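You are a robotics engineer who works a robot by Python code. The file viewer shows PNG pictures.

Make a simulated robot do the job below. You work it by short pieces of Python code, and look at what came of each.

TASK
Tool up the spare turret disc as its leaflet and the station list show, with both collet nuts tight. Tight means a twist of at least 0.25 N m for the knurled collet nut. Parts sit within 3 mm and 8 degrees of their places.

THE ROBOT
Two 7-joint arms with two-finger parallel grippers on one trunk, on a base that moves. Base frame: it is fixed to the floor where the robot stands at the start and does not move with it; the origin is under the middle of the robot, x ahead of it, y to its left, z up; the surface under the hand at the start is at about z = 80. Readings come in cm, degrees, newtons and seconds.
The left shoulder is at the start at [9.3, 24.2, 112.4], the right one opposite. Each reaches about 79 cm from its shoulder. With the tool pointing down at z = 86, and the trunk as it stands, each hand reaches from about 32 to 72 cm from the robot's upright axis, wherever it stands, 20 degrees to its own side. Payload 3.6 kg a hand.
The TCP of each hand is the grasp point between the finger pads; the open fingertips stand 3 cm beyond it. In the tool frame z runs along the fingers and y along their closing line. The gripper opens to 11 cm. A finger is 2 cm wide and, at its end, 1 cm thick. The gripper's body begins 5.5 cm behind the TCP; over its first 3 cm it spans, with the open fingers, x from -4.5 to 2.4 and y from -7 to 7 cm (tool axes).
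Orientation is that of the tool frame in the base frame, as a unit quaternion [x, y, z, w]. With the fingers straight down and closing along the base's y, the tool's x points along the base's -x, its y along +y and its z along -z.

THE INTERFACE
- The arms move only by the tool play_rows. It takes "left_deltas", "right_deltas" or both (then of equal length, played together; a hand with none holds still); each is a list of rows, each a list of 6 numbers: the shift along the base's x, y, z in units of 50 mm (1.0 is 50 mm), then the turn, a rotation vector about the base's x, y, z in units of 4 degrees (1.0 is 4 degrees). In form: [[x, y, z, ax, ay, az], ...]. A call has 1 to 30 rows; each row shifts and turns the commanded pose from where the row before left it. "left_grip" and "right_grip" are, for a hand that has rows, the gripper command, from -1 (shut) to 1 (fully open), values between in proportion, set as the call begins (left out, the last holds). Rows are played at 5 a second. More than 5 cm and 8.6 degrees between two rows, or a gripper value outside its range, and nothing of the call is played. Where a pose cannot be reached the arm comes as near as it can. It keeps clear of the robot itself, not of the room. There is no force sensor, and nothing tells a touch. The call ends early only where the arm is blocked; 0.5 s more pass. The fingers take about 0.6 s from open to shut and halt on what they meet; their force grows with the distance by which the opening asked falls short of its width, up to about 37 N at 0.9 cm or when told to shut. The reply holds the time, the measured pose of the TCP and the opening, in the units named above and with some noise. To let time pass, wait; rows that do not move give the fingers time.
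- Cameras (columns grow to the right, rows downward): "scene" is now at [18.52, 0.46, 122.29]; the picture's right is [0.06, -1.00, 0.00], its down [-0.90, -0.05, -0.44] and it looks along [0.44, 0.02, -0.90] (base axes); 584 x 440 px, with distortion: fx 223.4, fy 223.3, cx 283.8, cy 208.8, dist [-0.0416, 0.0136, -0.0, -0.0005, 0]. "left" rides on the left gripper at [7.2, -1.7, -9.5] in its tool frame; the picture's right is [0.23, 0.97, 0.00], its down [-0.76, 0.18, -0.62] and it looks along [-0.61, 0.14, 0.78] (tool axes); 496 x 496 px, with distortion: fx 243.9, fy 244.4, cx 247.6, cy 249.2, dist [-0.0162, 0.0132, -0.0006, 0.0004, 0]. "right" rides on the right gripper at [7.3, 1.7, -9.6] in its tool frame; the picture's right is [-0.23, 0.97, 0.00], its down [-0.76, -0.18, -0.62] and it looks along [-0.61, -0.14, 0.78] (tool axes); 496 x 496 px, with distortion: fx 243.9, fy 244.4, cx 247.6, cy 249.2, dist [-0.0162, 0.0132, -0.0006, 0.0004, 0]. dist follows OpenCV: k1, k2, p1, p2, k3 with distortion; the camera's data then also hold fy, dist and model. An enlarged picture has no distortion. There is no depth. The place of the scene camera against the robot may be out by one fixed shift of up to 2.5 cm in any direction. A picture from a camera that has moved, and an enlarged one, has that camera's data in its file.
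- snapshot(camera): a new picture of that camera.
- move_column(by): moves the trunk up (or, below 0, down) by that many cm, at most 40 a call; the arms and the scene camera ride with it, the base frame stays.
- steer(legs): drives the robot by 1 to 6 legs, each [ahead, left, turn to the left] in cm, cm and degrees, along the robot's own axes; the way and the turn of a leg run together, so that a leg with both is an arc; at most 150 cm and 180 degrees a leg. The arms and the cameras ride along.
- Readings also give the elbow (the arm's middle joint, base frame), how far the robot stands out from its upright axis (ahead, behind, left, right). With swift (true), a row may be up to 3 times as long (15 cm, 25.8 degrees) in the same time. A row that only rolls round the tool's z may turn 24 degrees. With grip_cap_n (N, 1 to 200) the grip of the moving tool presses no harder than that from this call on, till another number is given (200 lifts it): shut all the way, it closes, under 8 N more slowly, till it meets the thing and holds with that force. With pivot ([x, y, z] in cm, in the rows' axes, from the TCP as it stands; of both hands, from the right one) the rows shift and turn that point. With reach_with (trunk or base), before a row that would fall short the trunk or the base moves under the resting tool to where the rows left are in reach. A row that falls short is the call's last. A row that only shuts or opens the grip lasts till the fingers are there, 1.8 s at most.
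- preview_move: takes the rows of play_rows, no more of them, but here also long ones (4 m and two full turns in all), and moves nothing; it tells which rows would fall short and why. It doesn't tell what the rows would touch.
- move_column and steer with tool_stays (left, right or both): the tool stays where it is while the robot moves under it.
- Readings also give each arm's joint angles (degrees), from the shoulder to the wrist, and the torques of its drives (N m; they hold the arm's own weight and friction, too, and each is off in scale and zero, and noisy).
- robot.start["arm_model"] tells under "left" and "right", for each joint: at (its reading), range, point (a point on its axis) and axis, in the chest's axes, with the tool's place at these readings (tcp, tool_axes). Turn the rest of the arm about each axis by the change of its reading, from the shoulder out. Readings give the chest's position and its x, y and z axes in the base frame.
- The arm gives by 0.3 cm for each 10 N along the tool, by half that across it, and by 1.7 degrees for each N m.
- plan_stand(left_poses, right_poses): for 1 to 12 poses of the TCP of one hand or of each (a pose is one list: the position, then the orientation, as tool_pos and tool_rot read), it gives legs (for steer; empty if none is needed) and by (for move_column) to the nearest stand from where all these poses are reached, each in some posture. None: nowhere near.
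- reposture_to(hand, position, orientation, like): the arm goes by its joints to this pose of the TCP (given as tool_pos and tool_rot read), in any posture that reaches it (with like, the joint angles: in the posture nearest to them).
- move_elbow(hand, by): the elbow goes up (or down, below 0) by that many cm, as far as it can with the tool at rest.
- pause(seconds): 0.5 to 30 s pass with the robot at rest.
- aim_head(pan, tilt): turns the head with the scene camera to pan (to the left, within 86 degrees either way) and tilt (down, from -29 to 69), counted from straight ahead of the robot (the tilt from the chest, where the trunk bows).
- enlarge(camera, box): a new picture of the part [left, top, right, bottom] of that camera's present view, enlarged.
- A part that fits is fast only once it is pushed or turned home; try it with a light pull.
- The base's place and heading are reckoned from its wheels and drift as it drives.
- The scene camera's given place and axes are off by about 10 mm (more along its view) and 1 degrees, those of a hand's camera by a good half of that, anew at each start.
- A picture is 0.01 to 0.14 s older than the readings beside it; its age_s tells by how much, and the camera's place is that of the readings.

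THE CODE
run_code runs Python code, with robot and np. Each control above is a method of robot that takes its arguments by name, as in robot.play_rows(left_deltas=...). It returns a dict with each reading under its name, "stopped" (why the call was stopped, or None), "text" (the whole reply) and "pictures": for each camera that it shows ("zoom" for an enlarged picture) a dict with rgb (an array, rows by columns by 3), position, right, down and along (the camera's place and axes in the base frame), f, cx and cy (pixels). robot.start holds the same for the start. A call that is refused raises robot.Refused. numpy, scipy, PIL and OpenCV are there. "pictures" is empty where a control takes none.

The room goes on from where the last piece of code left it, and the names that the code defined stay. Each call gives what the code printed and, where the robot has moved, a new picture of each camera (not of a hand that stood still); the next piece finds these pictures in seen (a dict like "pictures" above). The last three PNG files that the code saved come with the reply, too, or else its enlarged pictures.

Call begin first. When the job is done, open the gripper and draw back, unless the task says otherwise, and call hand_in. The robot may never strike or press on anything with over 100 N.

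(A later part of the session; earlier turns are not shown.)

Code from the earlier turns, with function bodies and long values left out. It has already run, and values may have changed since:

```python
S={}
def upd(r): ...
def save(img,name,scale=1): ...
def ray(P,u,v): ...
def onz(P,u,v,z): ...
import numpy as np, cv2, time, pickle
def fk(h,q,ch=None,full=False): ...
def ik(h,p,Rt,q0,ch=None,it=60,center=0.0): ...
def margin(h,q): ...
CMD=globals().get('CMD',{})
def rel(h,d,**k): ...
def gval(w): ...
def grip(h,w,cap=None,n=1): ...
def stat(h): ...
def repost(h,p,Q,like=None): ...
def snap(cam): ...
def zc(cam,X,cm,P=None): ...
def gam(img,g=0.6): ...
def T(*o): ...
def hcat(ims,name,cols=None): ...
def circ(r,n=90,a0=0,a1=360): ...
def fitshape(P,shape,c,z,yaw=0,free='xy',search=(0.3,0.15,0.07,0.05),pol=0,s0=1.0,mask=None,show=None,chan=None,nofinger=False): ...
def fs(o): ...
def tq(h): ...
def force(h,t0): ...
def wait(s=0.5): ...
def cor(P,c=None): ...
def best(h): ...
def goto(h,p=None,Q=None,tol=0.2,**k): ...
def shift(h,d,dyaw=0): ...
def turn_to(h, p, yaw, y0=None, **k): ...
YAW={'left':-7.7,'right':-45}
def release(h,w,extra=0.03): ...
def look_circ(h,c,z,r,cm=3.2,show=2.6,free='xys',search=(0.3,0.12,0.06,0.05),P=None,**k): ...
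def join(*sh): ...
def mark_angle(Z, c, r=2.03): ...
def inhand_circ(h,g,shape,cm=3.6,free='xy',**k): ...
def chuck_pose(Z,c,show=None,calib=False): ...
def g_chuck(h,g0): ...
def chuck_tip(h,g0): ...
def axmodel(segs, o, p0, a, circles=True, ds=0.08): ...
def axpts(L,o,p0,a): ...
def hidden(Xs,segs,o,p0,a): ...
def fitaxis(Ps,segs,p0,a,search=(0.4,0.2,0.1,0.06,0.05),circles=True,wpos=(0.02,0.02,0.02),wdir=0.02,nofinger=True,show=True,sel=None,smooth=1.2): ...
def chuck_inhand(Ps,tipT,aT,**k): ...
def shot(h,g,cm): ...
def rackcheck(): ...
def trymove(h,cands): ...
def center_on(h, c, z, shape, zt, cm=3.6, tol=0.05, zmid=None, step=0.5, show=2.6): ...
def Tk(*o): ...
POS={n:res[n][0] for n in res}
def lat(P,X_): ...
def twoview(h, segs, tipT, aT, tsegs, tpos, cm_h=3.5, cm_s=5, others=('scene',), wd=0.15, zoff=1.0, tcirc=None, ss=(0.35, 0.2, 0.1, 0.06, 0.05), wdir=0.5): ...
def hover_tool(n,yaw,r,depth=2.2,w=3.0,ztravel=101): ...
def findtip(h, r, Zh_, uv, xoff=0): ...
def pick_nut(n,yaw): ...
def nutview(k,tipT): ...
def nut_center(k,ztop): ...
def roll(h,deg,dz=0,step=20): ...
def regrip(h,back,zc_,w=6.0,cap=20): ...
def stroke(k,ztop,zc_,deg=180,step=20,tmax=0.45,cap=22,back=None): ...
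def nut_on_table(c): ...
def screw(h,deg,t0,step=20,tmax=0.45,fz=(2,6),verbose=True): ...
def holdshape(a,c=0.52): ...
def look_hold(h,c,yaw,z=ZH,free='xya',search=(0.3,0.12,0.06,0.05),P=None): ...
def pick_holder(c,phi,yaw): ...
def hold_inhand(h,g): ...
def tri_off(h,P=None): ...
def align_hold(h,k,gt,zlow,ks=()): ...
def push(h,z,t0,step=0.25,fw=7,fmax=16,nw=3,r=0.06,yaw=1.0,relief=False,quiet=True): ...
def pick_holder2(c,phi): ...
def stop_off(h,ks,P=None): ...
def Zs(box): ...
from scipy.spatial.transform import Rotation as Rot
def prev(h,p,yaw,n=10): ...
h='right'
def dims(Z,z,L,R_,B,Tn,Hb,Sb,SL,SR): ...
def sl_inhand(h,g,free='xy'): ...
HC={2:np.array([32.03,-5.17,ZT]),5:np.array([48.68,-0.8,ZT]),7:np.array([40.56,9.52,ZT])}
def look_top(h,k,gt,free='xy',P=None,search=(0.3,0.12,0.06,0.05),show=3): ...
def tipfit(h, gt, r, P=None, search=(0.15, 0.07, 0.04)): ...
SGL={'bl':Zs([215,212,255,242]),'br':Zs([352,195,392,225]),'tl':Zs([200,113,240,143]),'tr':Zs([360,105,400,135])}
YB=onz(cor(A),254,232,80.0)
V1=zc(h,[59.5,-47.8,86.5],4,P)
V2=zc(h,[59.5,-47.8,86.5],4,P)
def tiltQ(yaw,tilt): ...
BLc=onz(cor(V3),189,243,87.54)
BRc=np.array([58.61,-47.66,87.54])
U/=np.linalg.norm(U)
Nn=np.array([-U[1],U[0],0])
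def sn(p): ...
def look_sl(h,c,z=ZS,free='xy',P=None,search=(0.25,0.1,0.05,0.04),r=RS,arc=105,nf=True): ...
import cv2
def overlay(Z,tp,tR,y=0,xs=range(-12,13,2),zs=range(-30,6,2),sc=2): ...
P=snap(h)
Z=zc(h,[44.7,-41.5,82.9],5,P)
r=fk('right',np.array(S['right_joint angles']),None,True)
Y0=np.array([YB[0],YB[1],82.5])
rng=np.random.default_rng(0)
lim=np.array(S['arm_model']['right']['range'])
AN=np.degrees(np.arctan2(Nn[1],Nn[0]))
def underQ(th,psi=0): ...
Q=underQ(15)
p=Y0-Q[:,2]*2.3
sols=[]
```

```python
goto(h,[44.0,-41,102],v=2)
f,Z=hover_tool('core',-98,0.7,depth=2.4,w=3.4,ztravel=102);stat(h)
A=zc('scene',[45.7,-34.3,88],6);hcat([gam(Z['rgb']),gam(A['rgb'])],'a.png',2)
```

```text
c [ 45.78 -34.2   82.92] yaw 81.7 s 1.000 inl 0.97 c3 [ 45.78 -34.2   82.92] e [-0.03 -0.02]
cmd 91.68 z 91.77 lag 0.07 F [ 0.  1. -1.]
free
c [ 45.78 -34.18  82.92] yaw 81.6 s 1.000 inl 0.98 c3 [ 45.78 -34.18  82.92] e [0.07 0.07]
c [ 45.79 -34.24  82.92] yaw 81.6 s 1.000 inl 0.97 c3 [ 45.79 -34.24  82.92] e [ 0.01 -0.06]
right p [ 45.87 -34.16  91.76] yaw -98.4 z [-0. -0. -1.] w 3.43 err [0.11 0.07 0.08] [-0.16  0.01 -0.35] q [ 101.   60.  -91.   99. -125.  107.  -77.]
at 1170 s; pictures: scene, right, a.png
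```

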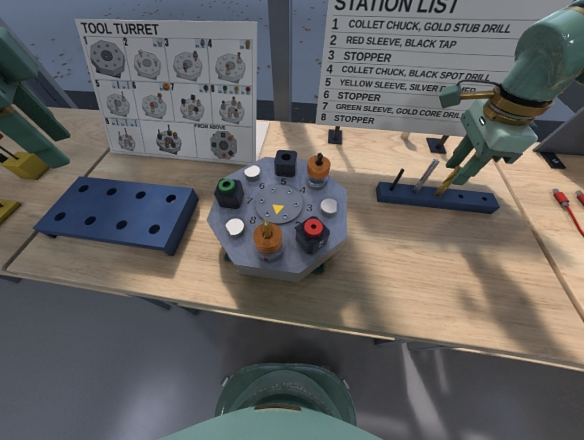

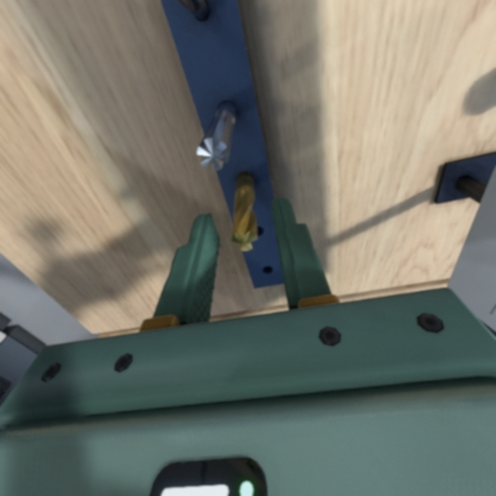

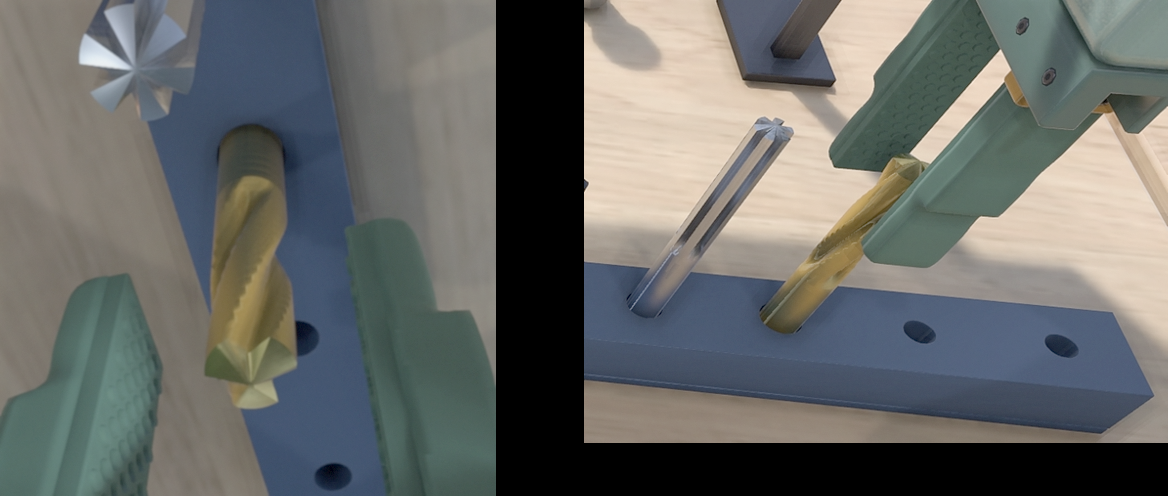

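```python
print('w',grip(h,0,cap=14));t0=tq(h);zg0=best(h)[0][2]
for i in range(4):
    shift(h,[0,0,0.8]);print(force(h,t0)[:3].round(0))
rel(h,[0,0,1.5],v=1);stat(h);print(zg0)
Z=shot(h,[0,0,7],3.4);A=zc('scene',best(h)[0]-[0,0,7],6);hcat([gam(Z['rgb']),gam(A['rgb'])],'a.png',2)
```

```text
w 1.35
[-2.  1. -2.]
[-2. -0. -3.]
[-2.  0. -4.]
[-5. -2. -3.]
right p [ 45.74 -34.18  96.31] yaw -98.4 z [ 0. -0. -1.] w 1.35 err [-0.02  0.05 -0.07] [-0.25 -0.06 -0.44] q [ 107.   60.  -91.   99. -125.  114.  -81.]
91.74659196611425
at 1175 s; pictures: scene, right, a.png
```

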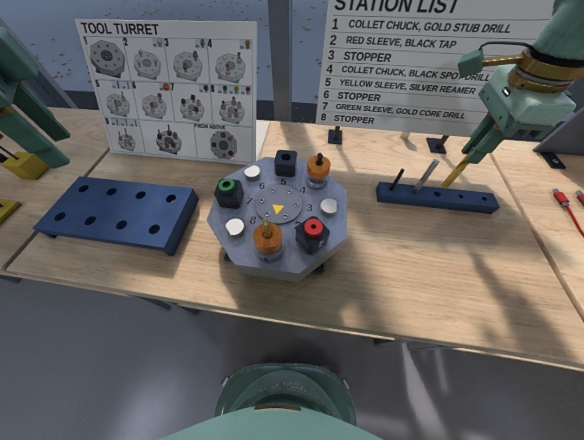

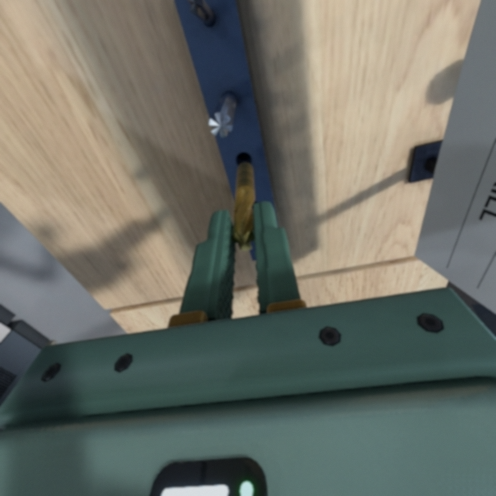

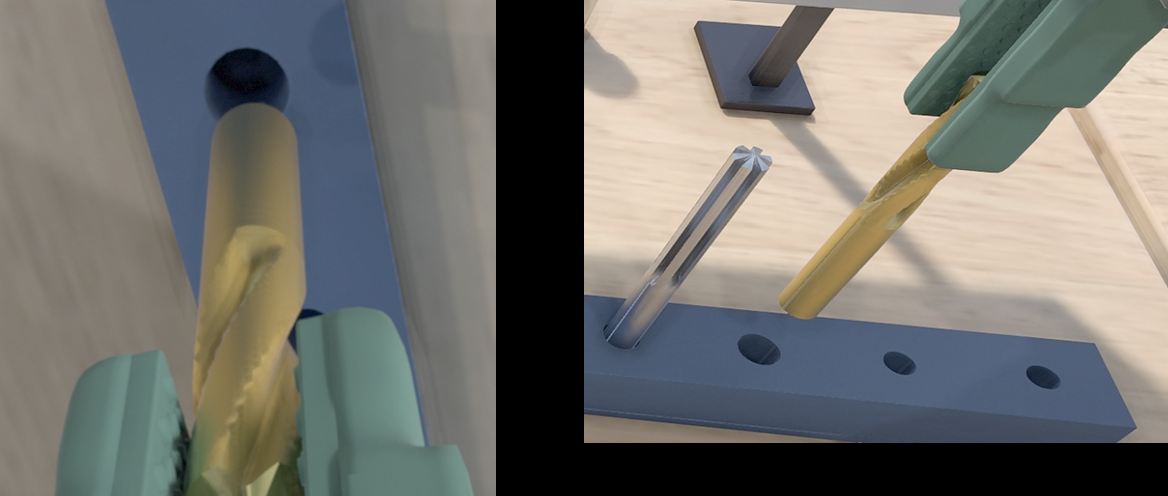

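```python
print(findtip(h,0.7,Z,(253,102)))
gc=np.array([0,0,11.0]);g,Zt=tipfit(h,gc,0.68,search=(0.3,0.15,0.07,0.04))
goto(h,[45.75,-34.2,110],v=2);turn_to(h,[HC[5][0],HC[5][1],110],-150,v=2.2);goto(h,[HC[5][0],HC[5][1],105],v=1.2);stat(h)
o=look_top(h,5,g);Zb=zc(h,HC[5],1.8);save(gam(Zb['rgb']),'a.png')
```

```text
[ 0.67  0.2  10.83]
tip in tool [-0.05  0.04 11.  ] inl 1.00
right p [ 48.64  -0.7  105.05] yaw -150.2 z [ 0.  0. -1.] w 1.35 err [-0.04  0.1   0.05] [ 0.03 -0.11 -0.2 ] q [ 109.    7.  -77.   71. -137.  133.  -13.]
c [48.44 -0.86 90.85] yaw 352.3 s 1.000 inl 0.82 c3 [48.44 -0.86 90.85] e [-0.24  0.01]
at 1184 s; pictures: scene, right, a.png
```

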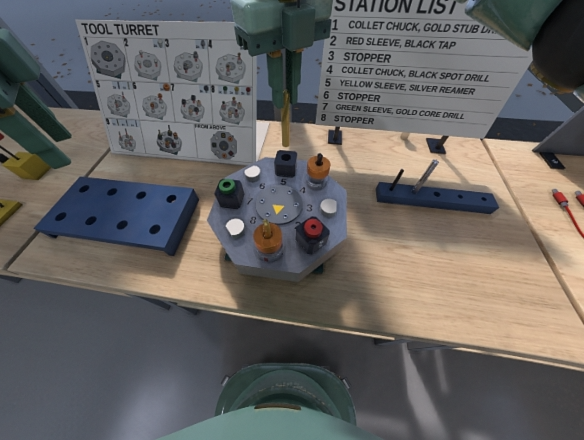

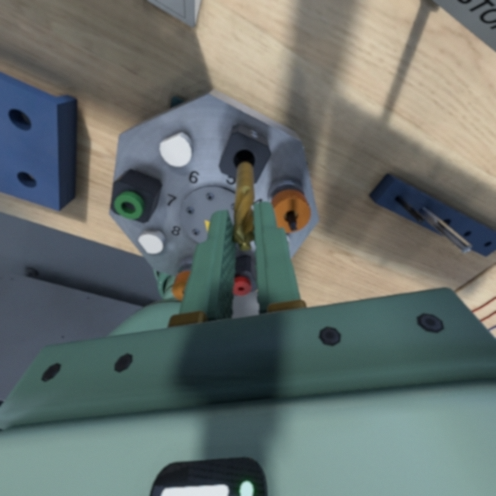

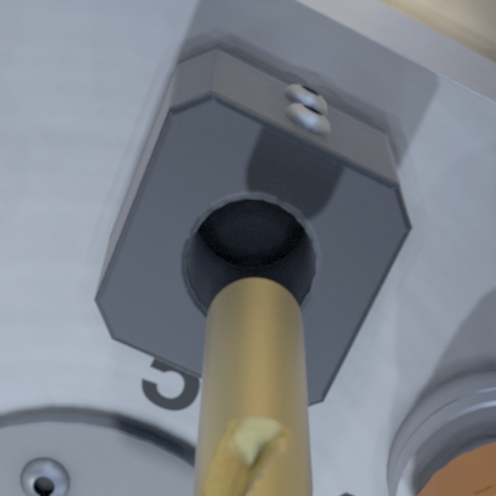

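```python
gc=np.array([-0.03,0.04,10.85])
shift(h,np.r_[o['e'],-2.4]);o=look_top(h,5,gc);shift(h,np.r_[o['e'],0]);t0=tq(h)
r=push(h,99.3,t0,step=0.5,fw=5,fmax=5,nw=0,quiet=False)
o=look_top(h,5,gc)
r=push(h,98.0,t0,step=0.15,fw=4,fmax=4,nw=0,quiet=False);stat(h)
```

```text
c [48.39 -0.84 90.85] yaw 352.3 s 1.000 inl 0.72 c3 [48.39 -0.84 90.85] e [0.09 0.07]
cmd 102.60 z 102.63 F [0. 0. 0.]
cmd 102.10 z 102.09 F [ 1. -1.  2.]
cmd 101.60 z 101.70 F [1. 1. 1.]
cmd 101.10 z 101.19 F [2. 1. 2.]
cmd 100.60 z 100.63 F [2. 0. 1.]
cmd 100.10 z 100.12 F [1. 0. 0.]
cmd 99.60 z 99.67 F [ 2. -1. -0.]
cmd 99.30 z 99.40 F [2. 1. 2.]
c [48.41 -0.83 90.85] yaw 352.3 s 1.000 inl 0.60 c3 [48.41 -0.83 90.85] e [-0.13 -0.04]
cmd 99.30 z 99.40 F [2. 1. 2.]
cmd 99.15 z 99.24 F [1. 0. 1.]
cmd 99.00 z 99.22 F [ 2. -1.  3.]
cmd 98.85 z 99.24 F [ 1. -2. 11.]
right p [48.58 -0.69 99.27] yaw -149.9 z [ 0.  0. -1.] w 1.35 err [0.04 0.04 0.42] [0.   0.   0.13] q [ 102.    8.  -78.   75. -138.  127.   -8.]
at 1191 s; pictures: scene, right, 2746_zoom.png, 2756_zoom.png
```

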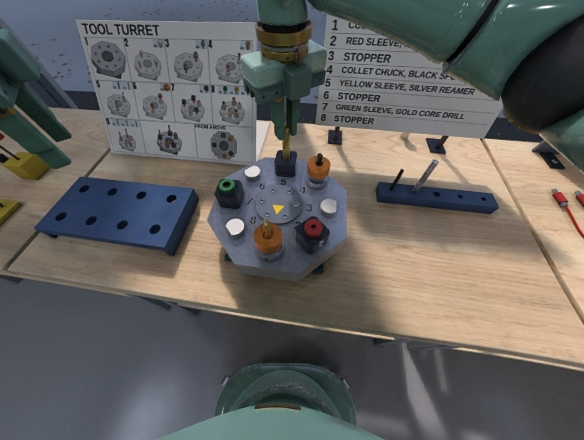

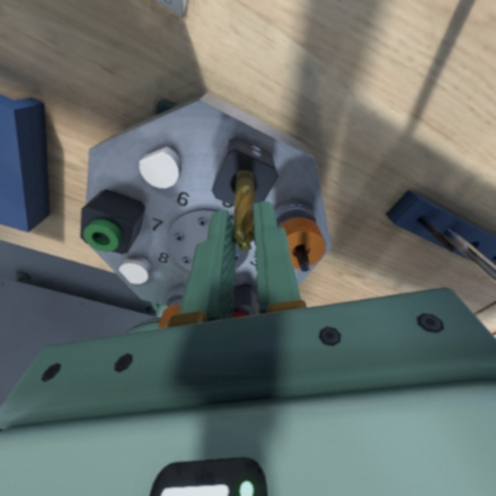

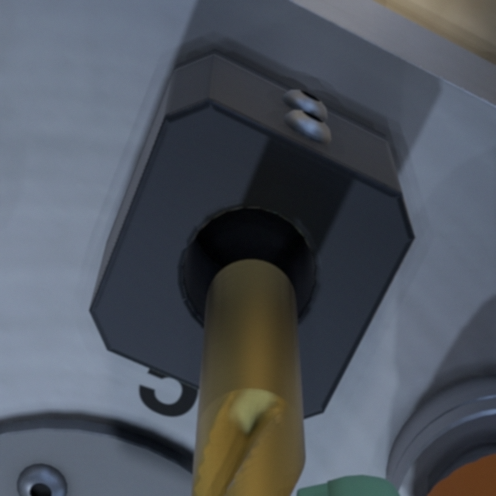

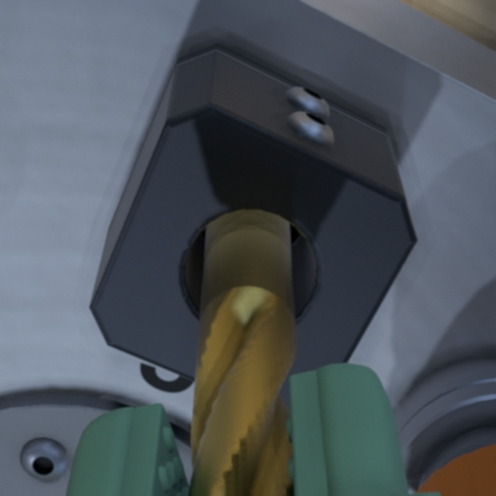

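```python
print(release(h,3.6,extra=0.0));wait(0.5) if False else None
Z=shot(h,[0,0,5],3.6)
rel(h,[0,0,4],v=1.0);rel(h,[0,0,8],v=2.0)
A=zc('scene',HC[5]+[0,0,3],6);hcat([gam(Z['rgb']),gam(A['rgb'])],'a.png',2)
```

```text
3.68
at 1196 s; pictures: scene, right, a.png
```

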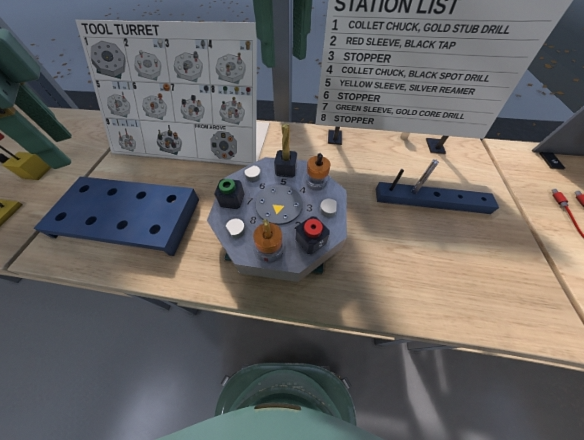

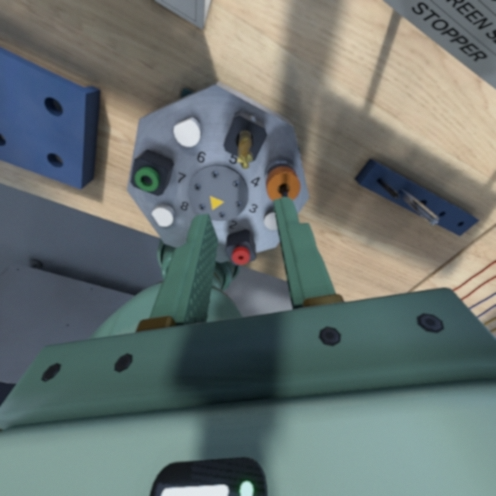

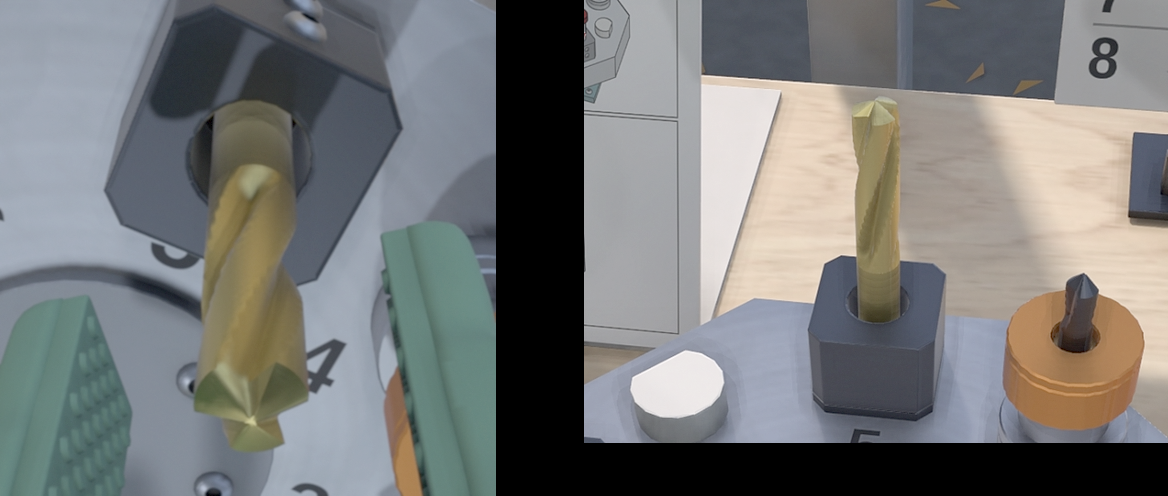

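```python
turn_to(h,[38,-42,112],-188,v=2.8);stat(h)
q0=np.array(S['right_joint angles'])
Qu=underQ(25,15);print(Qu.round(2),Qu[:,2]@U)
pu=np.array([52,-40,112.]);q1,e=ik(h,pu,Qu,np.array([90,55,-84,100,-9,-46,-62.]),it=100);print(q1,e)
for s in np.linspace(0,1,11):
    p,R_,pts,ax=fk(h,q0+(q1-q0)*s,None,True);print(round(s,1),'tip',(p+R_[:,2]*3).round(0),'cam',(p+R_@[9,1.7,-11.7]).round(0),'wr',pts[5].round(0),'el',pts[3].round(0))
```

```text
right p [ 37.95 -41.86 111.76] yaw 172.0 z [-0. -0. -1.] w 3.68 err [-0.05  0.14 -0.24] [-0.11  0.12 -0.02] q [ 136.   72.  -97.  100. -135.  149.  -22.]
[[ 0.42  0.1   0.9 ]
 [-0.06 -0.99  0.14]
 [ 0.91 -0.11 -0.41]] -0.2588190451025206
[ 123.9    83.83  -99.3   114.92   77.32  -47.79 -125.08] 5.945597949248242e-06
0.0 tip [ 38. -42. 109.] cam [ 47. -45. 124.] wr [ 38. -42. 131.] el [ 14. -53. 119.]
0.1 tip [ 39. -38. 108.] cam [ 47. -40. 123.] wr [ 38. -42. 130.] el [ 14. -53. 118.]
0.2 tip [ 40. -33. 109.] cam [ 46. -35. 125.] wr [ 38. -42. 129.] el [ 13. -53. 118.]
0.3 tip [ 41. -27. 112.] cam [ 44. -33. 128.] wr [ 37. -42. 127.] el [ 13. -54. 117.]
0.4 tip [ 43. -23. 117.] cam [ 42. -33. 131.] wr [ 37. -42. 126.] el [ 12. -54. 117.]
0.5 tip [ 45. -22. 123.] cam [ 41. -35. 133.] wr [ 37. -42. 125.] el [ 12. -54. 116.]
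0.6 tip [ 48. -24. 127.] cam [ 41. -38. 134.] wr [ 37. -43. 124.] el [ 11. -54. 116.]
0.7 tip [ 52. -29. 129.] cam [ 41. -41. 133.] wr [ 36. -43. 123.] el [ 11. -54. 115.]
0.8 tip [ 56. -34. 126.] cam [ 42. -43. 132.] wr [ 36. -43. 122.] el [ 10. -55. 115.]
0.9 tip [ 57. -38. 119.] cam [ 44. -44. 129.] wr [ 35. -43. 121.] el [ 10. -55. 115.]
1.0 tip [ 55. -40. 111.] cam [ 45. -44. 125.] wr [ 35. -43. 120.] el [  9. -55. 114.]
at 1201 s; pictures: scene, right
```

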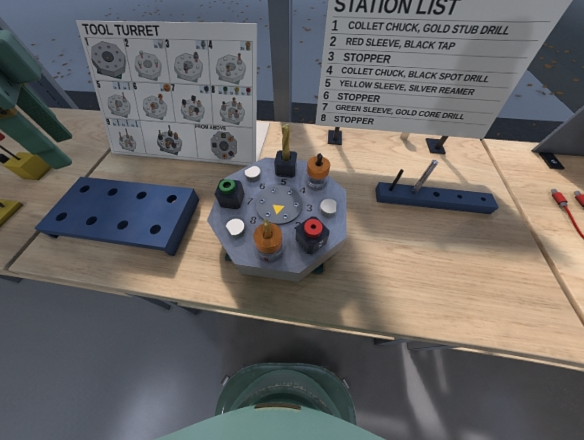

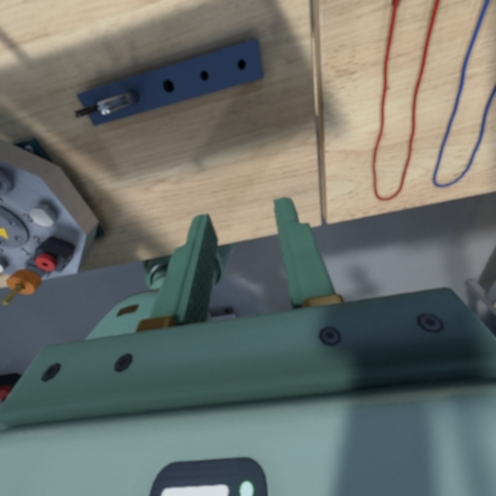

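```python
r=repost(h,pu,Qu,like=[float(x) for x in q1]);stat(h);print(S['right_elbow'],S['stopped'])
```

```text
right p [ 52.07 -40.05 111.86] yaw -174.1 z [ 0.9   0.14 -0.41] w 3.68 err [ 0.07 -0.05 -0.14] [ 0.04 -0.   -0.01] q [ 123.   84.  -98.  115.   78.  -48. -126.]
[9.11, -55.07, 113.97] None
at 1205 s; pictures: scene, right
```

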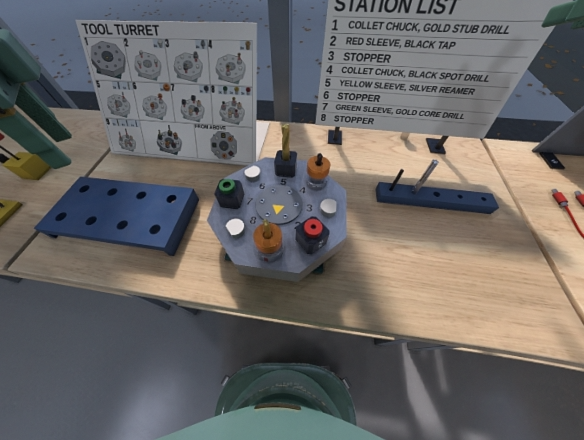

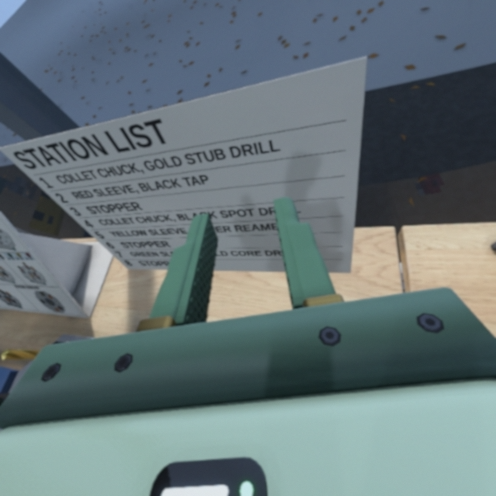

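```python
def boxpts(x,y,z,d=0.5):
    g=[np.linspace(a,b,max(2,int(abs(b-a)/d)+2)) for a,b in (x,y,z)];X=np.stack(np.meshgrid(*g,indexing='ij'),-1)
    m=np.zeros(X.shape[:3],bool);m[[0,-1]]=1;m[:,[0,-1]]=1;m[:,:,[0,-1]]=1;return X[m]
def cylpts(a,b,r,r2=None,d=0.6,n=28):
    a=np.array(a,float);b=np.array(b,float);L=np.linalg.norm(b-a);w=(b-a)/L;e=np.cross(w,[.3,.5,.8]);e/=np.linalg.norm(e);f=np.cross(w,e);r2=r2 or r
    an=np.arange(n)*2*np.pi/n;C=np.outer(np.cos(an),e)+np.outer(np.sin(an),f)
    return np.vstack([a+w*L*s+C*(r+(r2-r)*s) for s in np.linspace(0,1,int(L/d)+2)]+[a+C*r*.5,b+C*r2*.5])
def handparts(w,extra=None):
    D={'fing':np.vstack([boxpts((-1,1),(s*w/2,s*(w/2+1.1)),(0.3,3)) for s in(1,-1)]+[boxpts((-1.15,1.15),(s*w/2,s*(w/2+2.2)),(-5.5,0.3)) for s in(1,-1)]),
       'body':boxpts((-2.35,2.35),(-7,7),(-10.3,-5.5)),'box':boxpts((-4.5,-2.3),(-2.4,2.4),(-11,-6.4)),
       'ring':np.vstack([cylpts([0,0,-9.9],[0,0,-13],3.6),cylpts([0,0,-13],[0,0,-18.6],3.25)]),'cam':boxpts((5.8,9.1),(0,3.4),(-13.8,-9.3))}
    if extra is not None:D['held']=extra
    return D
def sdbox(X,lo,hi):
    lo=np.array(lo);hi=np.array(hi);q=np.abs(X-(lo+hi)/2)-(hi-lo)/2;return np.linalg.norm(np.maximum(q,0),axis=1)+np.minimum(q.max(1),0)
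def sdcyl(X,c,r,top):
    q=np.stack([np.linalg.norm(X[:,:2]-np.array(c)[:2],axis=1)-r,X[:,2]-top],1);return np.linalg.norm(np.maximum(q,0),axis=1)+np.minimum(q.max(1),0)
ZE=87.5;LEAN=np.radians(15)
def obst(X):
    Y=np.stack([(X-BLc)@U,(X-BLc)@Nn,X[:,2]],1)
    Sg=np.stack([Y[:,0],Y[:,1]*np.cos(LEAN)-(Y[:,2]-ZE)*np.sin(LEAN),Y[:,1]*np.sin(LEAN)+(Y[:,2]-ZE)*np.cos(LEAN)],1)
    return {'bench':X[:,2]-80.0,'sign':sdbox(Sg,[0,0,0],[40,0.5,25]),'stand':sdbox(Y,[15.8,-16.9,70],[41.3,-12.3,82.92]),
      'reamer':sdcyl(X,POS['reamer'],0.65,92.1),'tap':sdcyl(X,POS['tap'],0.45,89),'post':sdbox(Y,[33.2,4,70],[35.2,6,100]),'foot':sdbox(Y,[31.5,1.5,70],[36.8,8.5,80.7]),'disc':sdcyl(X,[39.47,0.48],13.5,99)}
def clear(p,Q,q=None,w=4.4,extra=None,n=4,h='right'):
    q,e=ik(h,np.array(p,float),Q,np.array(S[h+'_joint angles']) if q is None else q,it=80);_,_,pts,ax=fk(h,q,None,True)
    D={k:p+v@Q.T for k,v in handparts(w,extra).items()};wc=p-Q[:,2]*18.6
    D['wrist']=cylpts(wc-ax[5]*3.2,wc+ax[5]*3.2,3.8);D['fore']=cylpts(wc-ax[4]*2,wc-ax[4]*29,3.8,5.5)
    R_=sorted([(float(d.min()),k,o) for k,X in D.items() for o,d in obst(X).items()])
    return q,' '.join('%s/%s %.2f'%(k,o,d) for d,k,o in R_[:n])+(' IKERR %.1f'%e if e>0.1 else '')
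def W(u,n,z):return BLc*[1,1,0]+U*u+Nn*n+np.array([0,0,z])
Qf=underQ(15,15);Yp=W(25.47,7.94,82.6);pf=Yp-Qf[:,2]*2.2
q=np.array([71,44,-84,75,-9,-46,-62.])
for b,up in [(0,0),(2,0),(4,0),(6,0.5),(8,1),(10.5,1.2),(10.5,4),(10.5,10),(14,2),(18,1),(18,6),(18,14)]:
    p=pf-Qf[:,2]*b+[0,0,up];q,t=clear(p,Qf,q);print(b,up,p.round(1),q.round(0),t)
```

```text
0 0 [ 66.3 -34.6  83.1] [ 68.  48. -80.  71. -35. -20. -53.] wrist/stand 0.01 box/bench 0.24 body/sign 0.33 body/post 0.89
2 0 [ 64.4 -34.8  83.6] [ 67.  52. -81.  77. -31. -23. -54.] body/sign 0.33 wrist/stand 0.43 box/bench 0.74 fing/sign 1.53
4 0 [ 62.5 -35.1  84.1] [ 67.  55. -82.  83. -29. -26. -54.] body/sign 0.64 wrist/stand 0.93 box/bench 1.24 fing/sign 1.53
6 0.5 [ 60.6 -35.4  85.1] [ 67.  59. -83.  89. -26. -29. -55.] box/stand 0.97 fing/sign 1.05 ring/stand 1.83 wrist/stand 1.94
8 1 [ 58.7 -35.6  86.1] [ 67.  63. -83.  95. -24. -31. -56.] body/reamer 0.48 fing/sign 0.56 box/stand 1.40 ring/stand 2.31
10.5 1.2 [ 56.3 -36.   87. ] [ 66.  68. -83. 101. -23. -34. -56.] body/reamer 0.03 fing/sign 0.52 box/stand 1.59 ring/stand 3.05
10.5 4 [ 56.3 -36.   89.8] [ 70.  70. -85. 105. -15. -34. -62.] body/reamer 0.03 fing/sign 0.61 ring/reamer 3.62 fing/reamer 4.11
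10.5 10 [ 56.3 -36.   95.8] [ 81.  74. -87. 110.   1. -34. -74.] fing/sign 2.17 body/reamer 3.81 fing/post 4.51 box/reamer 4.69
14 2 [ 52.9 -36.4  88.6] [ 66.  74. -84. 110. -21. -36. -55.] body/reamer 0.06 fing/reamer 2.69 box/stand 2.82 fing/sign 3.48
18 1 [ 49.1 -36.9  88.6] [ 62.  80. -84. 117. -26. -39. -51.] body/reamer 2.55 fing/reamer 2.70 box/stand 2.87 body/stand 4.37
18 6 [ 49.1 -36.9  93.6] [ 69.  84. -83. 122. -12. -38. -62.] fing/reamer 2.90 body/reamer 3.70 box/reamer 6.74 box/stand 7.84
18 14 [ 49.1 -36.9 101.6] [ 79.  88. -79. 128.  15. -37. -83.] fing/reamer 9.20 body/reamer 9.78 box/reamer 9.83 fing/sign 10.45
at 1205 s; pictures: none, as the robot has not moved
```

```python
for p in ([48,-40,100],[48,-39.5,94],[48,-39.5,88]):
    q,t=clear(np.array(p,float),Qf,None);print(p,q.round(0),t)
goto(h,[48,-40,100],Qf,v=2,w=4,grip=gval(4.4));stat(h);print(S['right_elbow'])
P=snap(h);Va=zc(h,W(25.47,7.94,81),5,P);Vae=zc(h,BRc,3,P);Pa=P
goto(h,[48,-39.5,88],Qf,v=1.5);stat(h);print(S['right_elbow'])
P=snap(h);Vb=zc(h,W(25.47,7.94,82),4,P);Vbe=zc(h,BRc,3,P);Pb=P
hcat([gam(Va['rgb']),gam(Vae['rgb']),gam(Vb['rgb']),gam(Vbe['rgb'])],'a.png',2)
```

```text
[48, -40, 100] [ 112.   93. -115.  125.    7.  -29.  -82.] fing/reamer 8.97 body/reamer 9.57 fing/sign 10.64 box/reamer 11.36
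[48, -39.5, 94] [ 105.   88. -120.  122.  -20.  -33.  -55.] fing/reamer 5.21 body/reamer 5.86 box/stand 8.27 fing/sign 9.15
[48, -39.5, 88] [  94.   82. -121.  115.  -36.  -40.  -36.] box/stand 2.51 body/stand 3.73 fing/stand 3.93 body/reamer 4.87
right p [ 48.04 -40.17  99.98] yaw -173.5 z [ 0.96  0.13 -0.25] w 4.46 err [ 0.04 -0.17 -0.02] [-0.08  0.24 -0.18] q [ 107.   93. -110.  125.    7.  -29.  -82.]
[4.33, -55.41, 111.47]
right p [ 48.07 -39.47  88.12] yaw -173.4 z [ 0.96  0.13 -0.26] w 4.46 err [0.07 0.03 0.12] [ 0.01  0.33 -0.1 ] q [  91.   82. -118.  115.  -35.  -40.  -37.]
[9.77, -54.85, 109.85]
at 1210 s; pictures: scene, right, a.png
```

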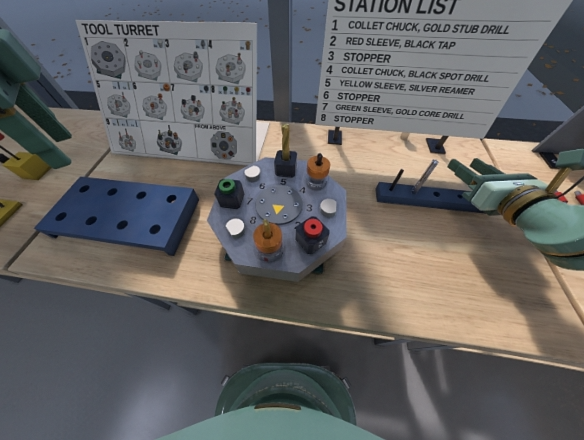

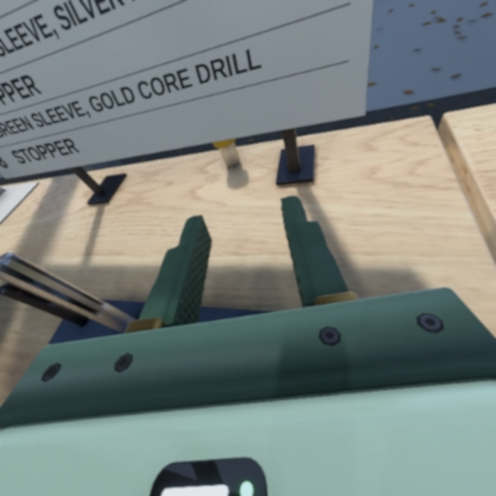

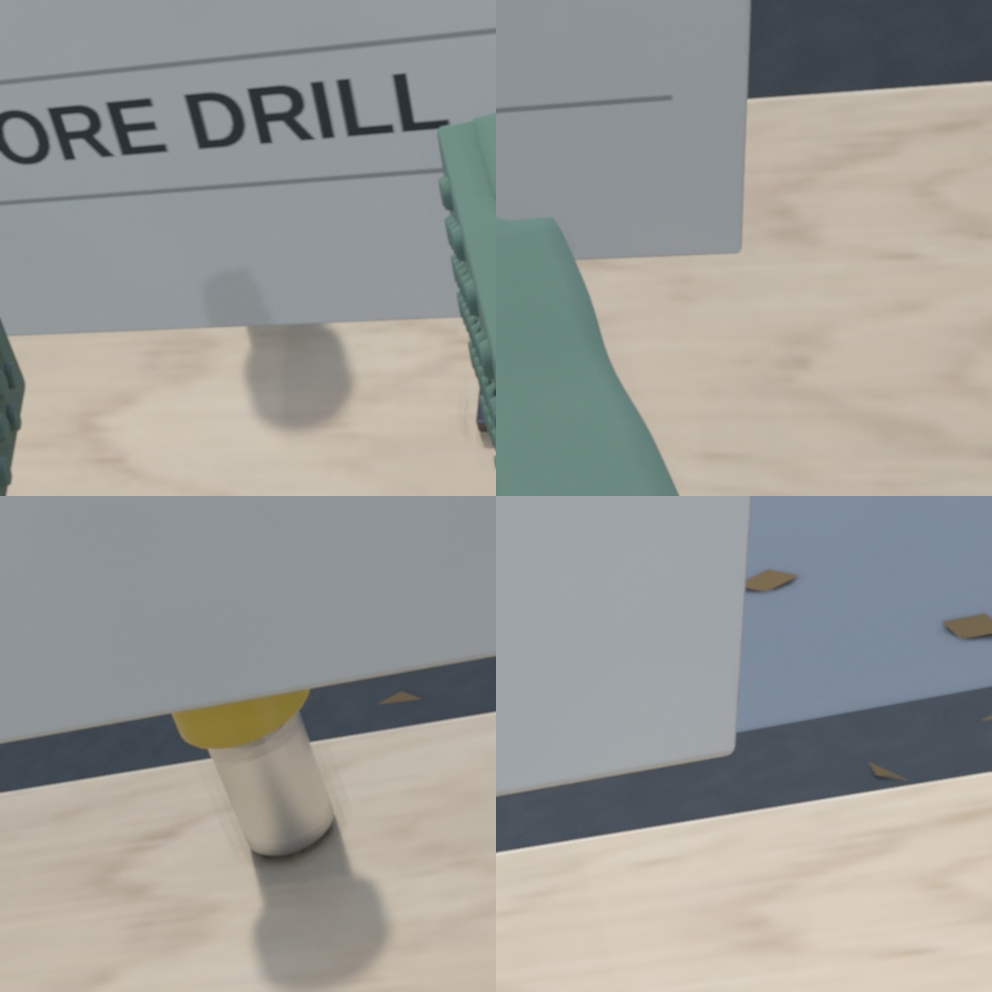

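```python
print(T((V1,219,280),(V2,316,261),(Vae,246,252),(Vbe,239,256)),T((Vae,246,252),(Vbe,239,256)),T((V1,219,280),(Vbe,239,256)))
def edge_n(Z,uv):
    o,d=ray(cor(Z),*uv);t=-((o-BLc)@Nn)/(d@Nn);return sn(o+t*d)
print('edge',edge_n(Vb,(100,724-496)),edge_n(Vb,(400,674-496)),edge_n(Va,(150,330)))
Zy=zc(h,W(25.47,7.94,81.7),2.2,Pb)
cp=cor(Zy)['position'];near=np.degrees(np.arctan2(cp[1]-YB[1],cp[0]-YB[0]))
c0=onz(cor(Vb),292,829-496,80.0);print(c0,sn(c0))
o=fitshape(Zy,circ(0.95,60,-70,70),c0,79.97,near,'xy',search=(0.3,0.15,0.07,0.04));print(fs(o),sn(o['c']))
o2=fitshape(Zy,circ(1.34,60,-70,70),np.r_[c0[:2],82.97],82.97,near,'xy',search=(0.3,0.15,0.07,0.04),chan=(.5,.5,-1));print(fs(o2),sn(o2['c']))
f=fitaxis([Zy,SGL['y']],[(0.98,0.1,1.2)],np.r_[c0[:2],80],np.array([0,0,1.]),circles=False,wpos=(0.005,0.005,10),wdir=10,show=False);print({k:v for k,v in f.items() if k!='ims'} if isinstance(f,dict) else f[:2])
save(cv2.resize(gam(Zy['rgb']),None,fx=1.6,fy=1.6),'a.png')
```

```text
(array([ 58.6 , -47.61,  87.52]), [0.03, 0.09, 0.03, 0.09]) (array([ 58.62, -47.57,  87.47]), [0.03, 0.03]) (array([ 58.59, -47.57,  87.52]), [0.06, 0.06])
edge [27.12 -0.   87.47] [31.64  0.   87.43] [26.54  0.   87.43]
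[ 68.34 -34.54  80.  ] [25.72  7.87 80.  ]
c [ 68.5  -34.46  79.97] yaw -162.6 s 1.000 inl 1.00 c3 [ 68.5  -34.46  79.97] [25.62  8.02 79.97]
c [ 68.26 -34.55  82.97] yaw -162.6 s 1.000 inl 1.00 c3 [ 68.26 -34.55  82.97] [25.74  7.78 82.97]
{'p': array([ 68.72, -34.39,  80.  ]), 'a': array([-0., -0.,  1.]), 'inl': [(24, 24), (19, 24)]}
at 1210 s; pictures: a.png
```

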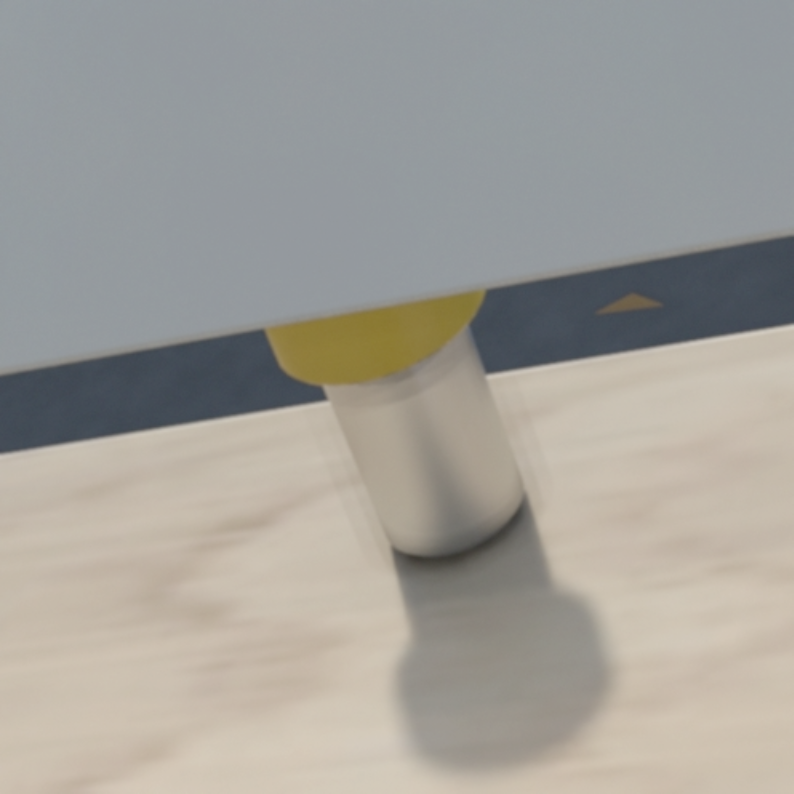

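```python
Zp=zc(h,W(34,5,81),4,Pb);save(gam(Zp['rgb']),'a.png')
for uv in [(278,181),(312,179),(314,146),(281,149),(288,171),(299,170)]:print(sn(onz(cor(Pb),*uv,80.5)))
ZE=87.45
def clear(p,Q,q=None,w=4.2,extra=None,n=4,h='right',raw=False):
    q,e=ik(h,np.array(p,float),Q,np.array(S[h+'_joint angles']) if q is None else q,it=80);_,_,pts,ax=fk(h,q,None,True)
    D={k:p+v@Q.T for k,v in handparts(w,extra).items()};wc=p-Q[:,2]*18.6
    D['wrist']=cylpts(wc-ax[5]*3.15,wc+ax[5]*3.15,3.5);D['fore']=cylpts(wc-ax[4]*3,wc-ax[4]*29,3.7,5.5)
    R_=sorted([(float(d.min()),k,o) for k,X in D.items() for o,d in obst(X).items()])
    return q,' '.join('%s/%s %.2f'%(k,o,d) for d,k,o in R_[:n])+(' IKERR %.1f'%e if e>0.1 else '')
q=np.array([85,48,-110,72,-35,-25,-35.])
for psi in (6,9,12):
  for th,zg in ((15,82.6),(16.5,82.4),(21,81.5)):
    Q=underQ(th,psi);p=W(25.65,7.9,zg)-Q[:,2]*2.4;q,t=clear(p,Q,q,n=6);print(psi,th,zg,q.round(0),t)
```

```text
[32.31  2.53 80.5 ]
[35.83  2.28 80.5 ]
[35.89  7.84 80.5 ]
[32.07  8.21 80.5 ]
[33.26  3.98 80.5 ]
[34.44  3.93 80.5 ]
6 15 82.6 [  86.   45. -111.   75.  -16.  -43.  -39.] wrist/reamer 0.28 body/sign 0.29 box/bench 0.45 wrist/stand 0.60 fing/bench 1.39 ring/reamer 1.45
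6 16.5 82.4 [  87.   45. -112.   75.  -13.  -41.  -41.] body/sign 0.25 wrist/reamer 0.48 box/bench 0.50 wrist/stand 0.93 fing/bench 1.18 fing/sign 1.48
6 21 81.5 [  89.   44. -115.   74.   -7.  -38.  -45.] fing/bench 0.23 box/bench 0.35 body/sign 0.37 wrist/reamer 0.96 cam/sign 1.10 fing/foot 1.39
9 15 82.6 [  85.   46. -109.   74.  -22.  -38.  -37.] body/sign 0.29 box/bench 0.41 wrist/stand 0.57 wrist/reamer 0.87 fing/bench 1.35 fing/sign 1.49
9 16.5 82.4 [  86.   46. -110.   74.  -20.  -37.  -39.] body/sign 0.25 box/bench 0.45 wrist/stand 0.89 wrist/reamer 1.06 fing/bench 1.13 fing/sign 1.46
9 21 81.5 [  88.   45. -114.   74.  -13.  -33.  -43.] fing/bench 0.17 box/bench 0.28 body/sign 0.37 cam/sign 0.84 body/foot 1.23 fing/foot 1.26
12 15 82.6 [  83.   47. -107.   73.  -30.  -33.  -35.] body/sign 0.29 box/bench 0.35 wrist/stand 0.56 body/foot 1.28 fing/bench 1.31 fing/sign 1.49
12 16.5 82.4 [  84.   47. -108.   73.  -27.  -32.  -36.] body/sign 0.25 box/bench 0.39 wrist/stand 0.86 fing/bench 1.09 body/foot 1.26 body/post 1.45
12 21 81.5 [  87.   46. -111.   72.  -21.  -28.  -41.] fing/bench 0.12 box/bench 0.20 body/sign 0.37 cam/sign 0.56 body/foot 0.90 body/post 1.11
at 1210 s; pictures: a.png
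```

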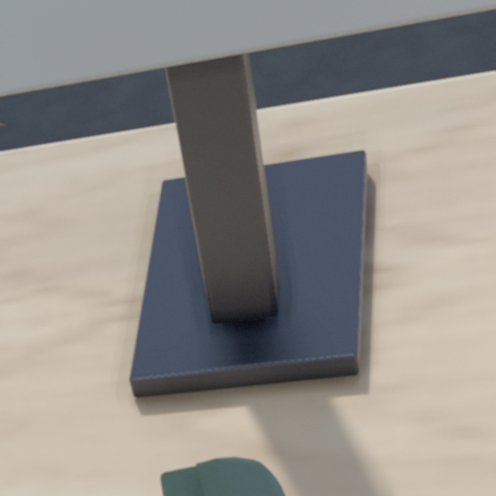

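```python
Qf=underQ(15.5,11);Yp=W(25.65,7.9,82.55);pf=Yp-Qf[:,2]*2.4
def wp(b,up=0,rt=0):return pf-Qf[:,2]*b+np.array([0,0,up])+U*rt
IN=[CMD[h][0].copy(),wp(12,0.6,3.4),wp(8.5,0.4,2.2),wp(6,0.2,0.7),wp(3.5,0,0),wp(0)]
q=np.array(S['right_joint angles'])
for a,b in zip(IN[:-1],IN[1:]):
    for s in (0.5,1):
        p=a+(b-a)*s;q,t=clear(p,Qf,q,n=5);print(sn(p),t)
slv=np.vstack([cylpts([0,0,80],[0,0,83],1.0),cylpts([0,0,83],[0,0,84],1.37)])+np.r_[Yp[:2],0];slvT=(slv-pf)@Qf
print('out')
OUT=[wp(0,0.1),wp(3.5,0.1,0),wp(6,0,0.8),wp(8.5,-0.1,2.3),wp(11,-0.3,3.6),wp(12.5,-0.3,4.0),wp(12.5,5,4.0)]
for a,b in zip(OUT[:-1],OUT[1:]):
    for s in (0.5,1):
        p=a+(b-a)*s;q,t=clear(p,Qf,q,w=2.7,extra=slvT,n=5);print(sn(p),t)
```

```text
[32.59 -8.67 87.46] box/stand 1.76 body/reamer 2.51 body/stand 3.37 ring/stand 4.19 fing/stand 4.20
[31.8  -5.72 86.93] box/stand 1.23 body/reamer 2.01 fing/sign 2.09 ring/stand 3.13 body/stand 3.27
[30.86 -4.07 86.37] box/stand 1.02 fing/sign 1.13 body/reamer 1.43 ring/stand 2.57 body/stand 3.17
[29.93 -2.41 85.81] body/reamer 0.86 box/stand 0.93 fing/sign 1.23 ring/stand 2.02 fing/post 2.81
[28.94 -1.23 85.38] box/stand 0.83 body/reamer 1.12 fing/sign 1.17 ring/stand 1.75 fing/post 2.28
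[27.95 -0.05 84.95] box/stand 0.73 fing/sign 1.27 ring/stand 1.65 box/bench 2.17 body/reamer 2.30
[27.36  1.14 84.53] fing/sign 1.36 box/stand 1.42 ring/stand 1.56 box/bench 1.75 wrist/stand 2.07
[26.78  2.32 84.1 ] body/sign 0.97 box/bench 1.32 fing/sign 1.46 wrist/reamer 1.60 wrist/stand 1.62
[26.44  3.97 83.64] body/sign 0.26 box/bench 0.86 wrist/reamer 1.13 wrist/stand 1.19 fing/sign 1.46
[26.11  5.63 83.18] body/sign 0.26 box/bench 0.40 wrist/stand 0.78 fing/bench 1.27 wrist/reamer 1.34
out
[26.44  3.97 83.74] body/sign 0.16 held/bench 0.56 box/bench 0.96 wrist/reamer 1.13 wrist/stand 1.29
[26.78  2.32 84.2 ] body/sign 0.97 held/bench 1.02 fing/sign 1.36 box/bench 1.42 wrist/reamer 1.59
[27.41  1.14 84.48] held/bench 1.30 box/stand 1.41 fing/sign 1.41 ring/stand 1.51 box/bench 1.70
[28.05 -0.05 84.75] box/stand 0.55 fing/sign 1.46 ring/stand 1.46 held/bench 1.57 held/sign 1.79
[29.04 -1.23 85.03] box/stand 0.49 body/reamer 1.14 ring/stand 1.41 held/sign 1.47 fing/sign 1.51
[30.03 -2.41 85.31] box/stand 0.45 body/reamer 0.95 held/sign 1.19 ring/stand 1.52 fing/sign 1.71
[30.92 -3.59 85.54] box/stand 0.35 held/sign 1.04 body/reamer 1.58 ring/stand 1.74 fing/sign 1.80
[31.81 -4.78 85.77] box/stand 0.25 held/sign 1.43 ring/stand 1.97 fing/sign 2.04 body/reamer 2.21
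[32.15 -5.48 85.96] box/stand 0.26 held/sign 1.96 ring/stand 2.17 body/stand 2.40 body/reamer 2.40
[32.49 -6.19 86.16] box/stand 0.46 ring/stand 2.36 body/stand 2.40 held/sign 2.60 body/reamer 2.61
[32.49 -6.19 88.81] body/reamer 2.61 held/sign 2.77 fing/sign 2.91 box/stand 3.11 body/stand 4.96
[32.49 -6.19 91.46] body/reamer 2.61 held/sign 3.04 fing/sign 3.60 box/stand 5.76 fing/reamer 6.17
at 1210 s; pictures: none, as the robot has not moved
```

```python
goto(h,[48.5,-39.5,88],Qf,v=1,w=2,grip=gval(4.2))
goto(h,wp(12,0.8,3.8),Qf,v=1.0);stat(h)
def creep(h,target,step=0.6,fmax=7,dmax=4.0,lagmax=0.35,quiet=False):
    t0=tq(h);p0=CMD[h][0].copy();d=np.array(target)-p0;n=int(np.ceil(np.linalg.norm(d)/step));Fp=np.zeros(3)
    for i in range(n):
        shift(h,d/n);F=force(h,t0)[:3];e=best(h)[0]-CMD[h][0]
        if not quiet:print(sn(CMD[h][0]),'e',e.round(2),'F',F.round(0))
        if np.linalg.norm(F)>fmax or np.linalg.norm(e)>lagmax+0.15:print('STOP');return False
        Fp=F
    return True
ok=creep(h,wp(8.5,0.6,3.0),0.9) and creep(h,wp(6,0.4,1.4),0.8);stat(h);print(S['right_elbow'])
A=zc('scene',W(26,-3,85),13);save(gam(A['rgb']),'a.png')
```

```text
right p [ 53.86 -39.19  87.14] yaw -177.0 z [ 0.96  0.06 -0.26] w 4.2 err [-0.14 -0.07  0.01] [ 0.01 -0.1   0.12] q [  91.   71. -116.  104.  -26.  -43.  -38.]
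[31.9  -5.06 86.9 ] e [-0.04 -0.01 -0.03] F [ 2.  0. -2.]
[31.61 -4.4  86.68] e [-0.1  -0.14 -0.07] F [-1. -1.  1.]
[31.32 -3.73 86.46] e [ 0.03 -0.12 -0.08] F [-0. -1. -2.]
[31.02 -3.07 86.23] e [ 0.06 -0.14  0.02] F [-2. -1.  0.]
[30.73 -2.41 86.01] e [-0.03 -0.12 -0.07] F [-3. -0. -1.]
[30.31 -1.94 85.84] e [ 0.02 -0.11 -0.05] F [ 2.  1. -2.]
[29.9  -1.46 85.67] e [ 0.08 -0.23  0.02] F [0. 0. 0.]
[29.48 -0.99 85.5 ] e [ 0.04 -0.08 -0.04] F [ 0.  1. -1.]
[29.07 -0.52 85.32] e [ 0.03 -0.09 -0.03] F [ 3.  1. -3.]
[28.65 -0.05 85.15] e [ 0.08 -0.16  0.1 ] F [ 0. -1. -1.]
right p [ 60.14 -36.56  85.28] yaw -177.3 z [ 0.96  0.06 -0.26] w 4.2 err [ 0.04 -0.19  0.13] [-0.1  -0.26 -0.11] q [  90.   58. -116.   90.  -23.  -42.  -35.]
[21.58, -49.15, 107.63]
at 1220 s; pictures: scene, right, a.png
```

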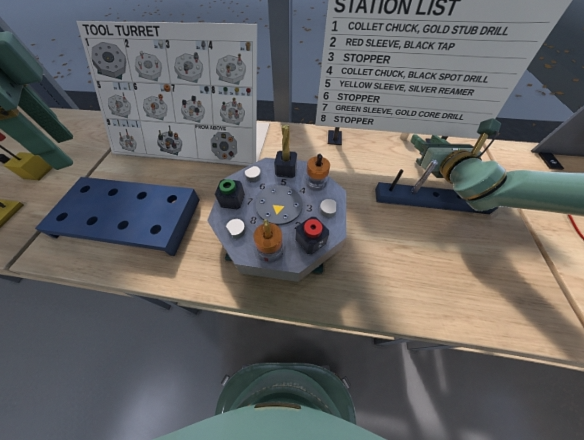

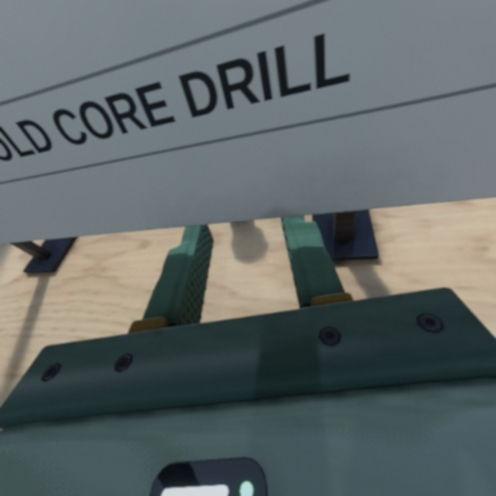

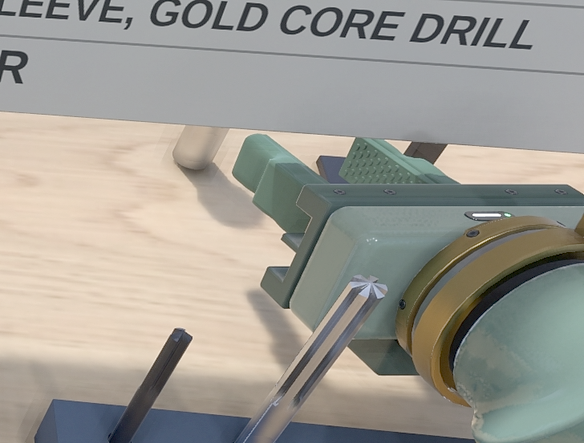

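```python
P=snap(h);Zy=zc(h,W(25.65,7.4,80),2.5,P);save(cv2.resize(gam(Zy['rgb']),None,fx=1.5,fy=1.5),'a.png')
cp=cor(Zy)['position'];near=np.degrees(np.arctan2(cp[1]-YB[1],cp[0]-YB[0]))
o=fitshape(Zy,circ(0.95,40,-45,45),W(25.65,7.95,79.97),79.97,near,'xy',search=(0.25,0.12,0.07,0.04));print(fs(o),sn(o['c']))
print('edge',edge_n(P,(130,230)),edge_n(P,(400,206)))
ok=creep(h,wp(3.5,0.1,0.2),0.7);stat(h)
A=zc('scene',W(26,-3,85),13);save(gam(A['rgb']),'b.png')
```

```text
c [ 68.25 -34.53  79.97] yaw -162.4 s 1.000 inl 0.55 c3 [ 68.25 -34.53  79.97] [25.72  7.77 79.97]
edge [23.82 -0.   87.57] [35.21 -0.   87.47]
[28.32  0.43 84.96] e [ 0.04 -0.06 -0.15] F [ 2.  2. -2.]
[27.98  0.9  84.77] e [-0.08  0.08 -0.08] F [-1.  1. -0.]
[27.65  1.37 84.58] e [-0.02 -0.1  -0.03] F [-4.  2.  1.]
[27.31  1.85 84.39] e [-0.13  0.02  0.  ] F [-3.  2. -0.]
[26.98  2.32 84.2 ] e [-0.03  0.01  0.08] F [-4.  2.  0.]
right p [ 62.66 -35.06  84.32] yaw -176.9 z [ 0.96  0.06 -0.26] w 4.2 err [-0.01 -0.03  0.12] [-0.06 -0.1   0.21] q [  89.   52. -115.   84.  -23.  -41.  -34.]
at 1222 s; pictures: scene, right, a.png, b.png
```

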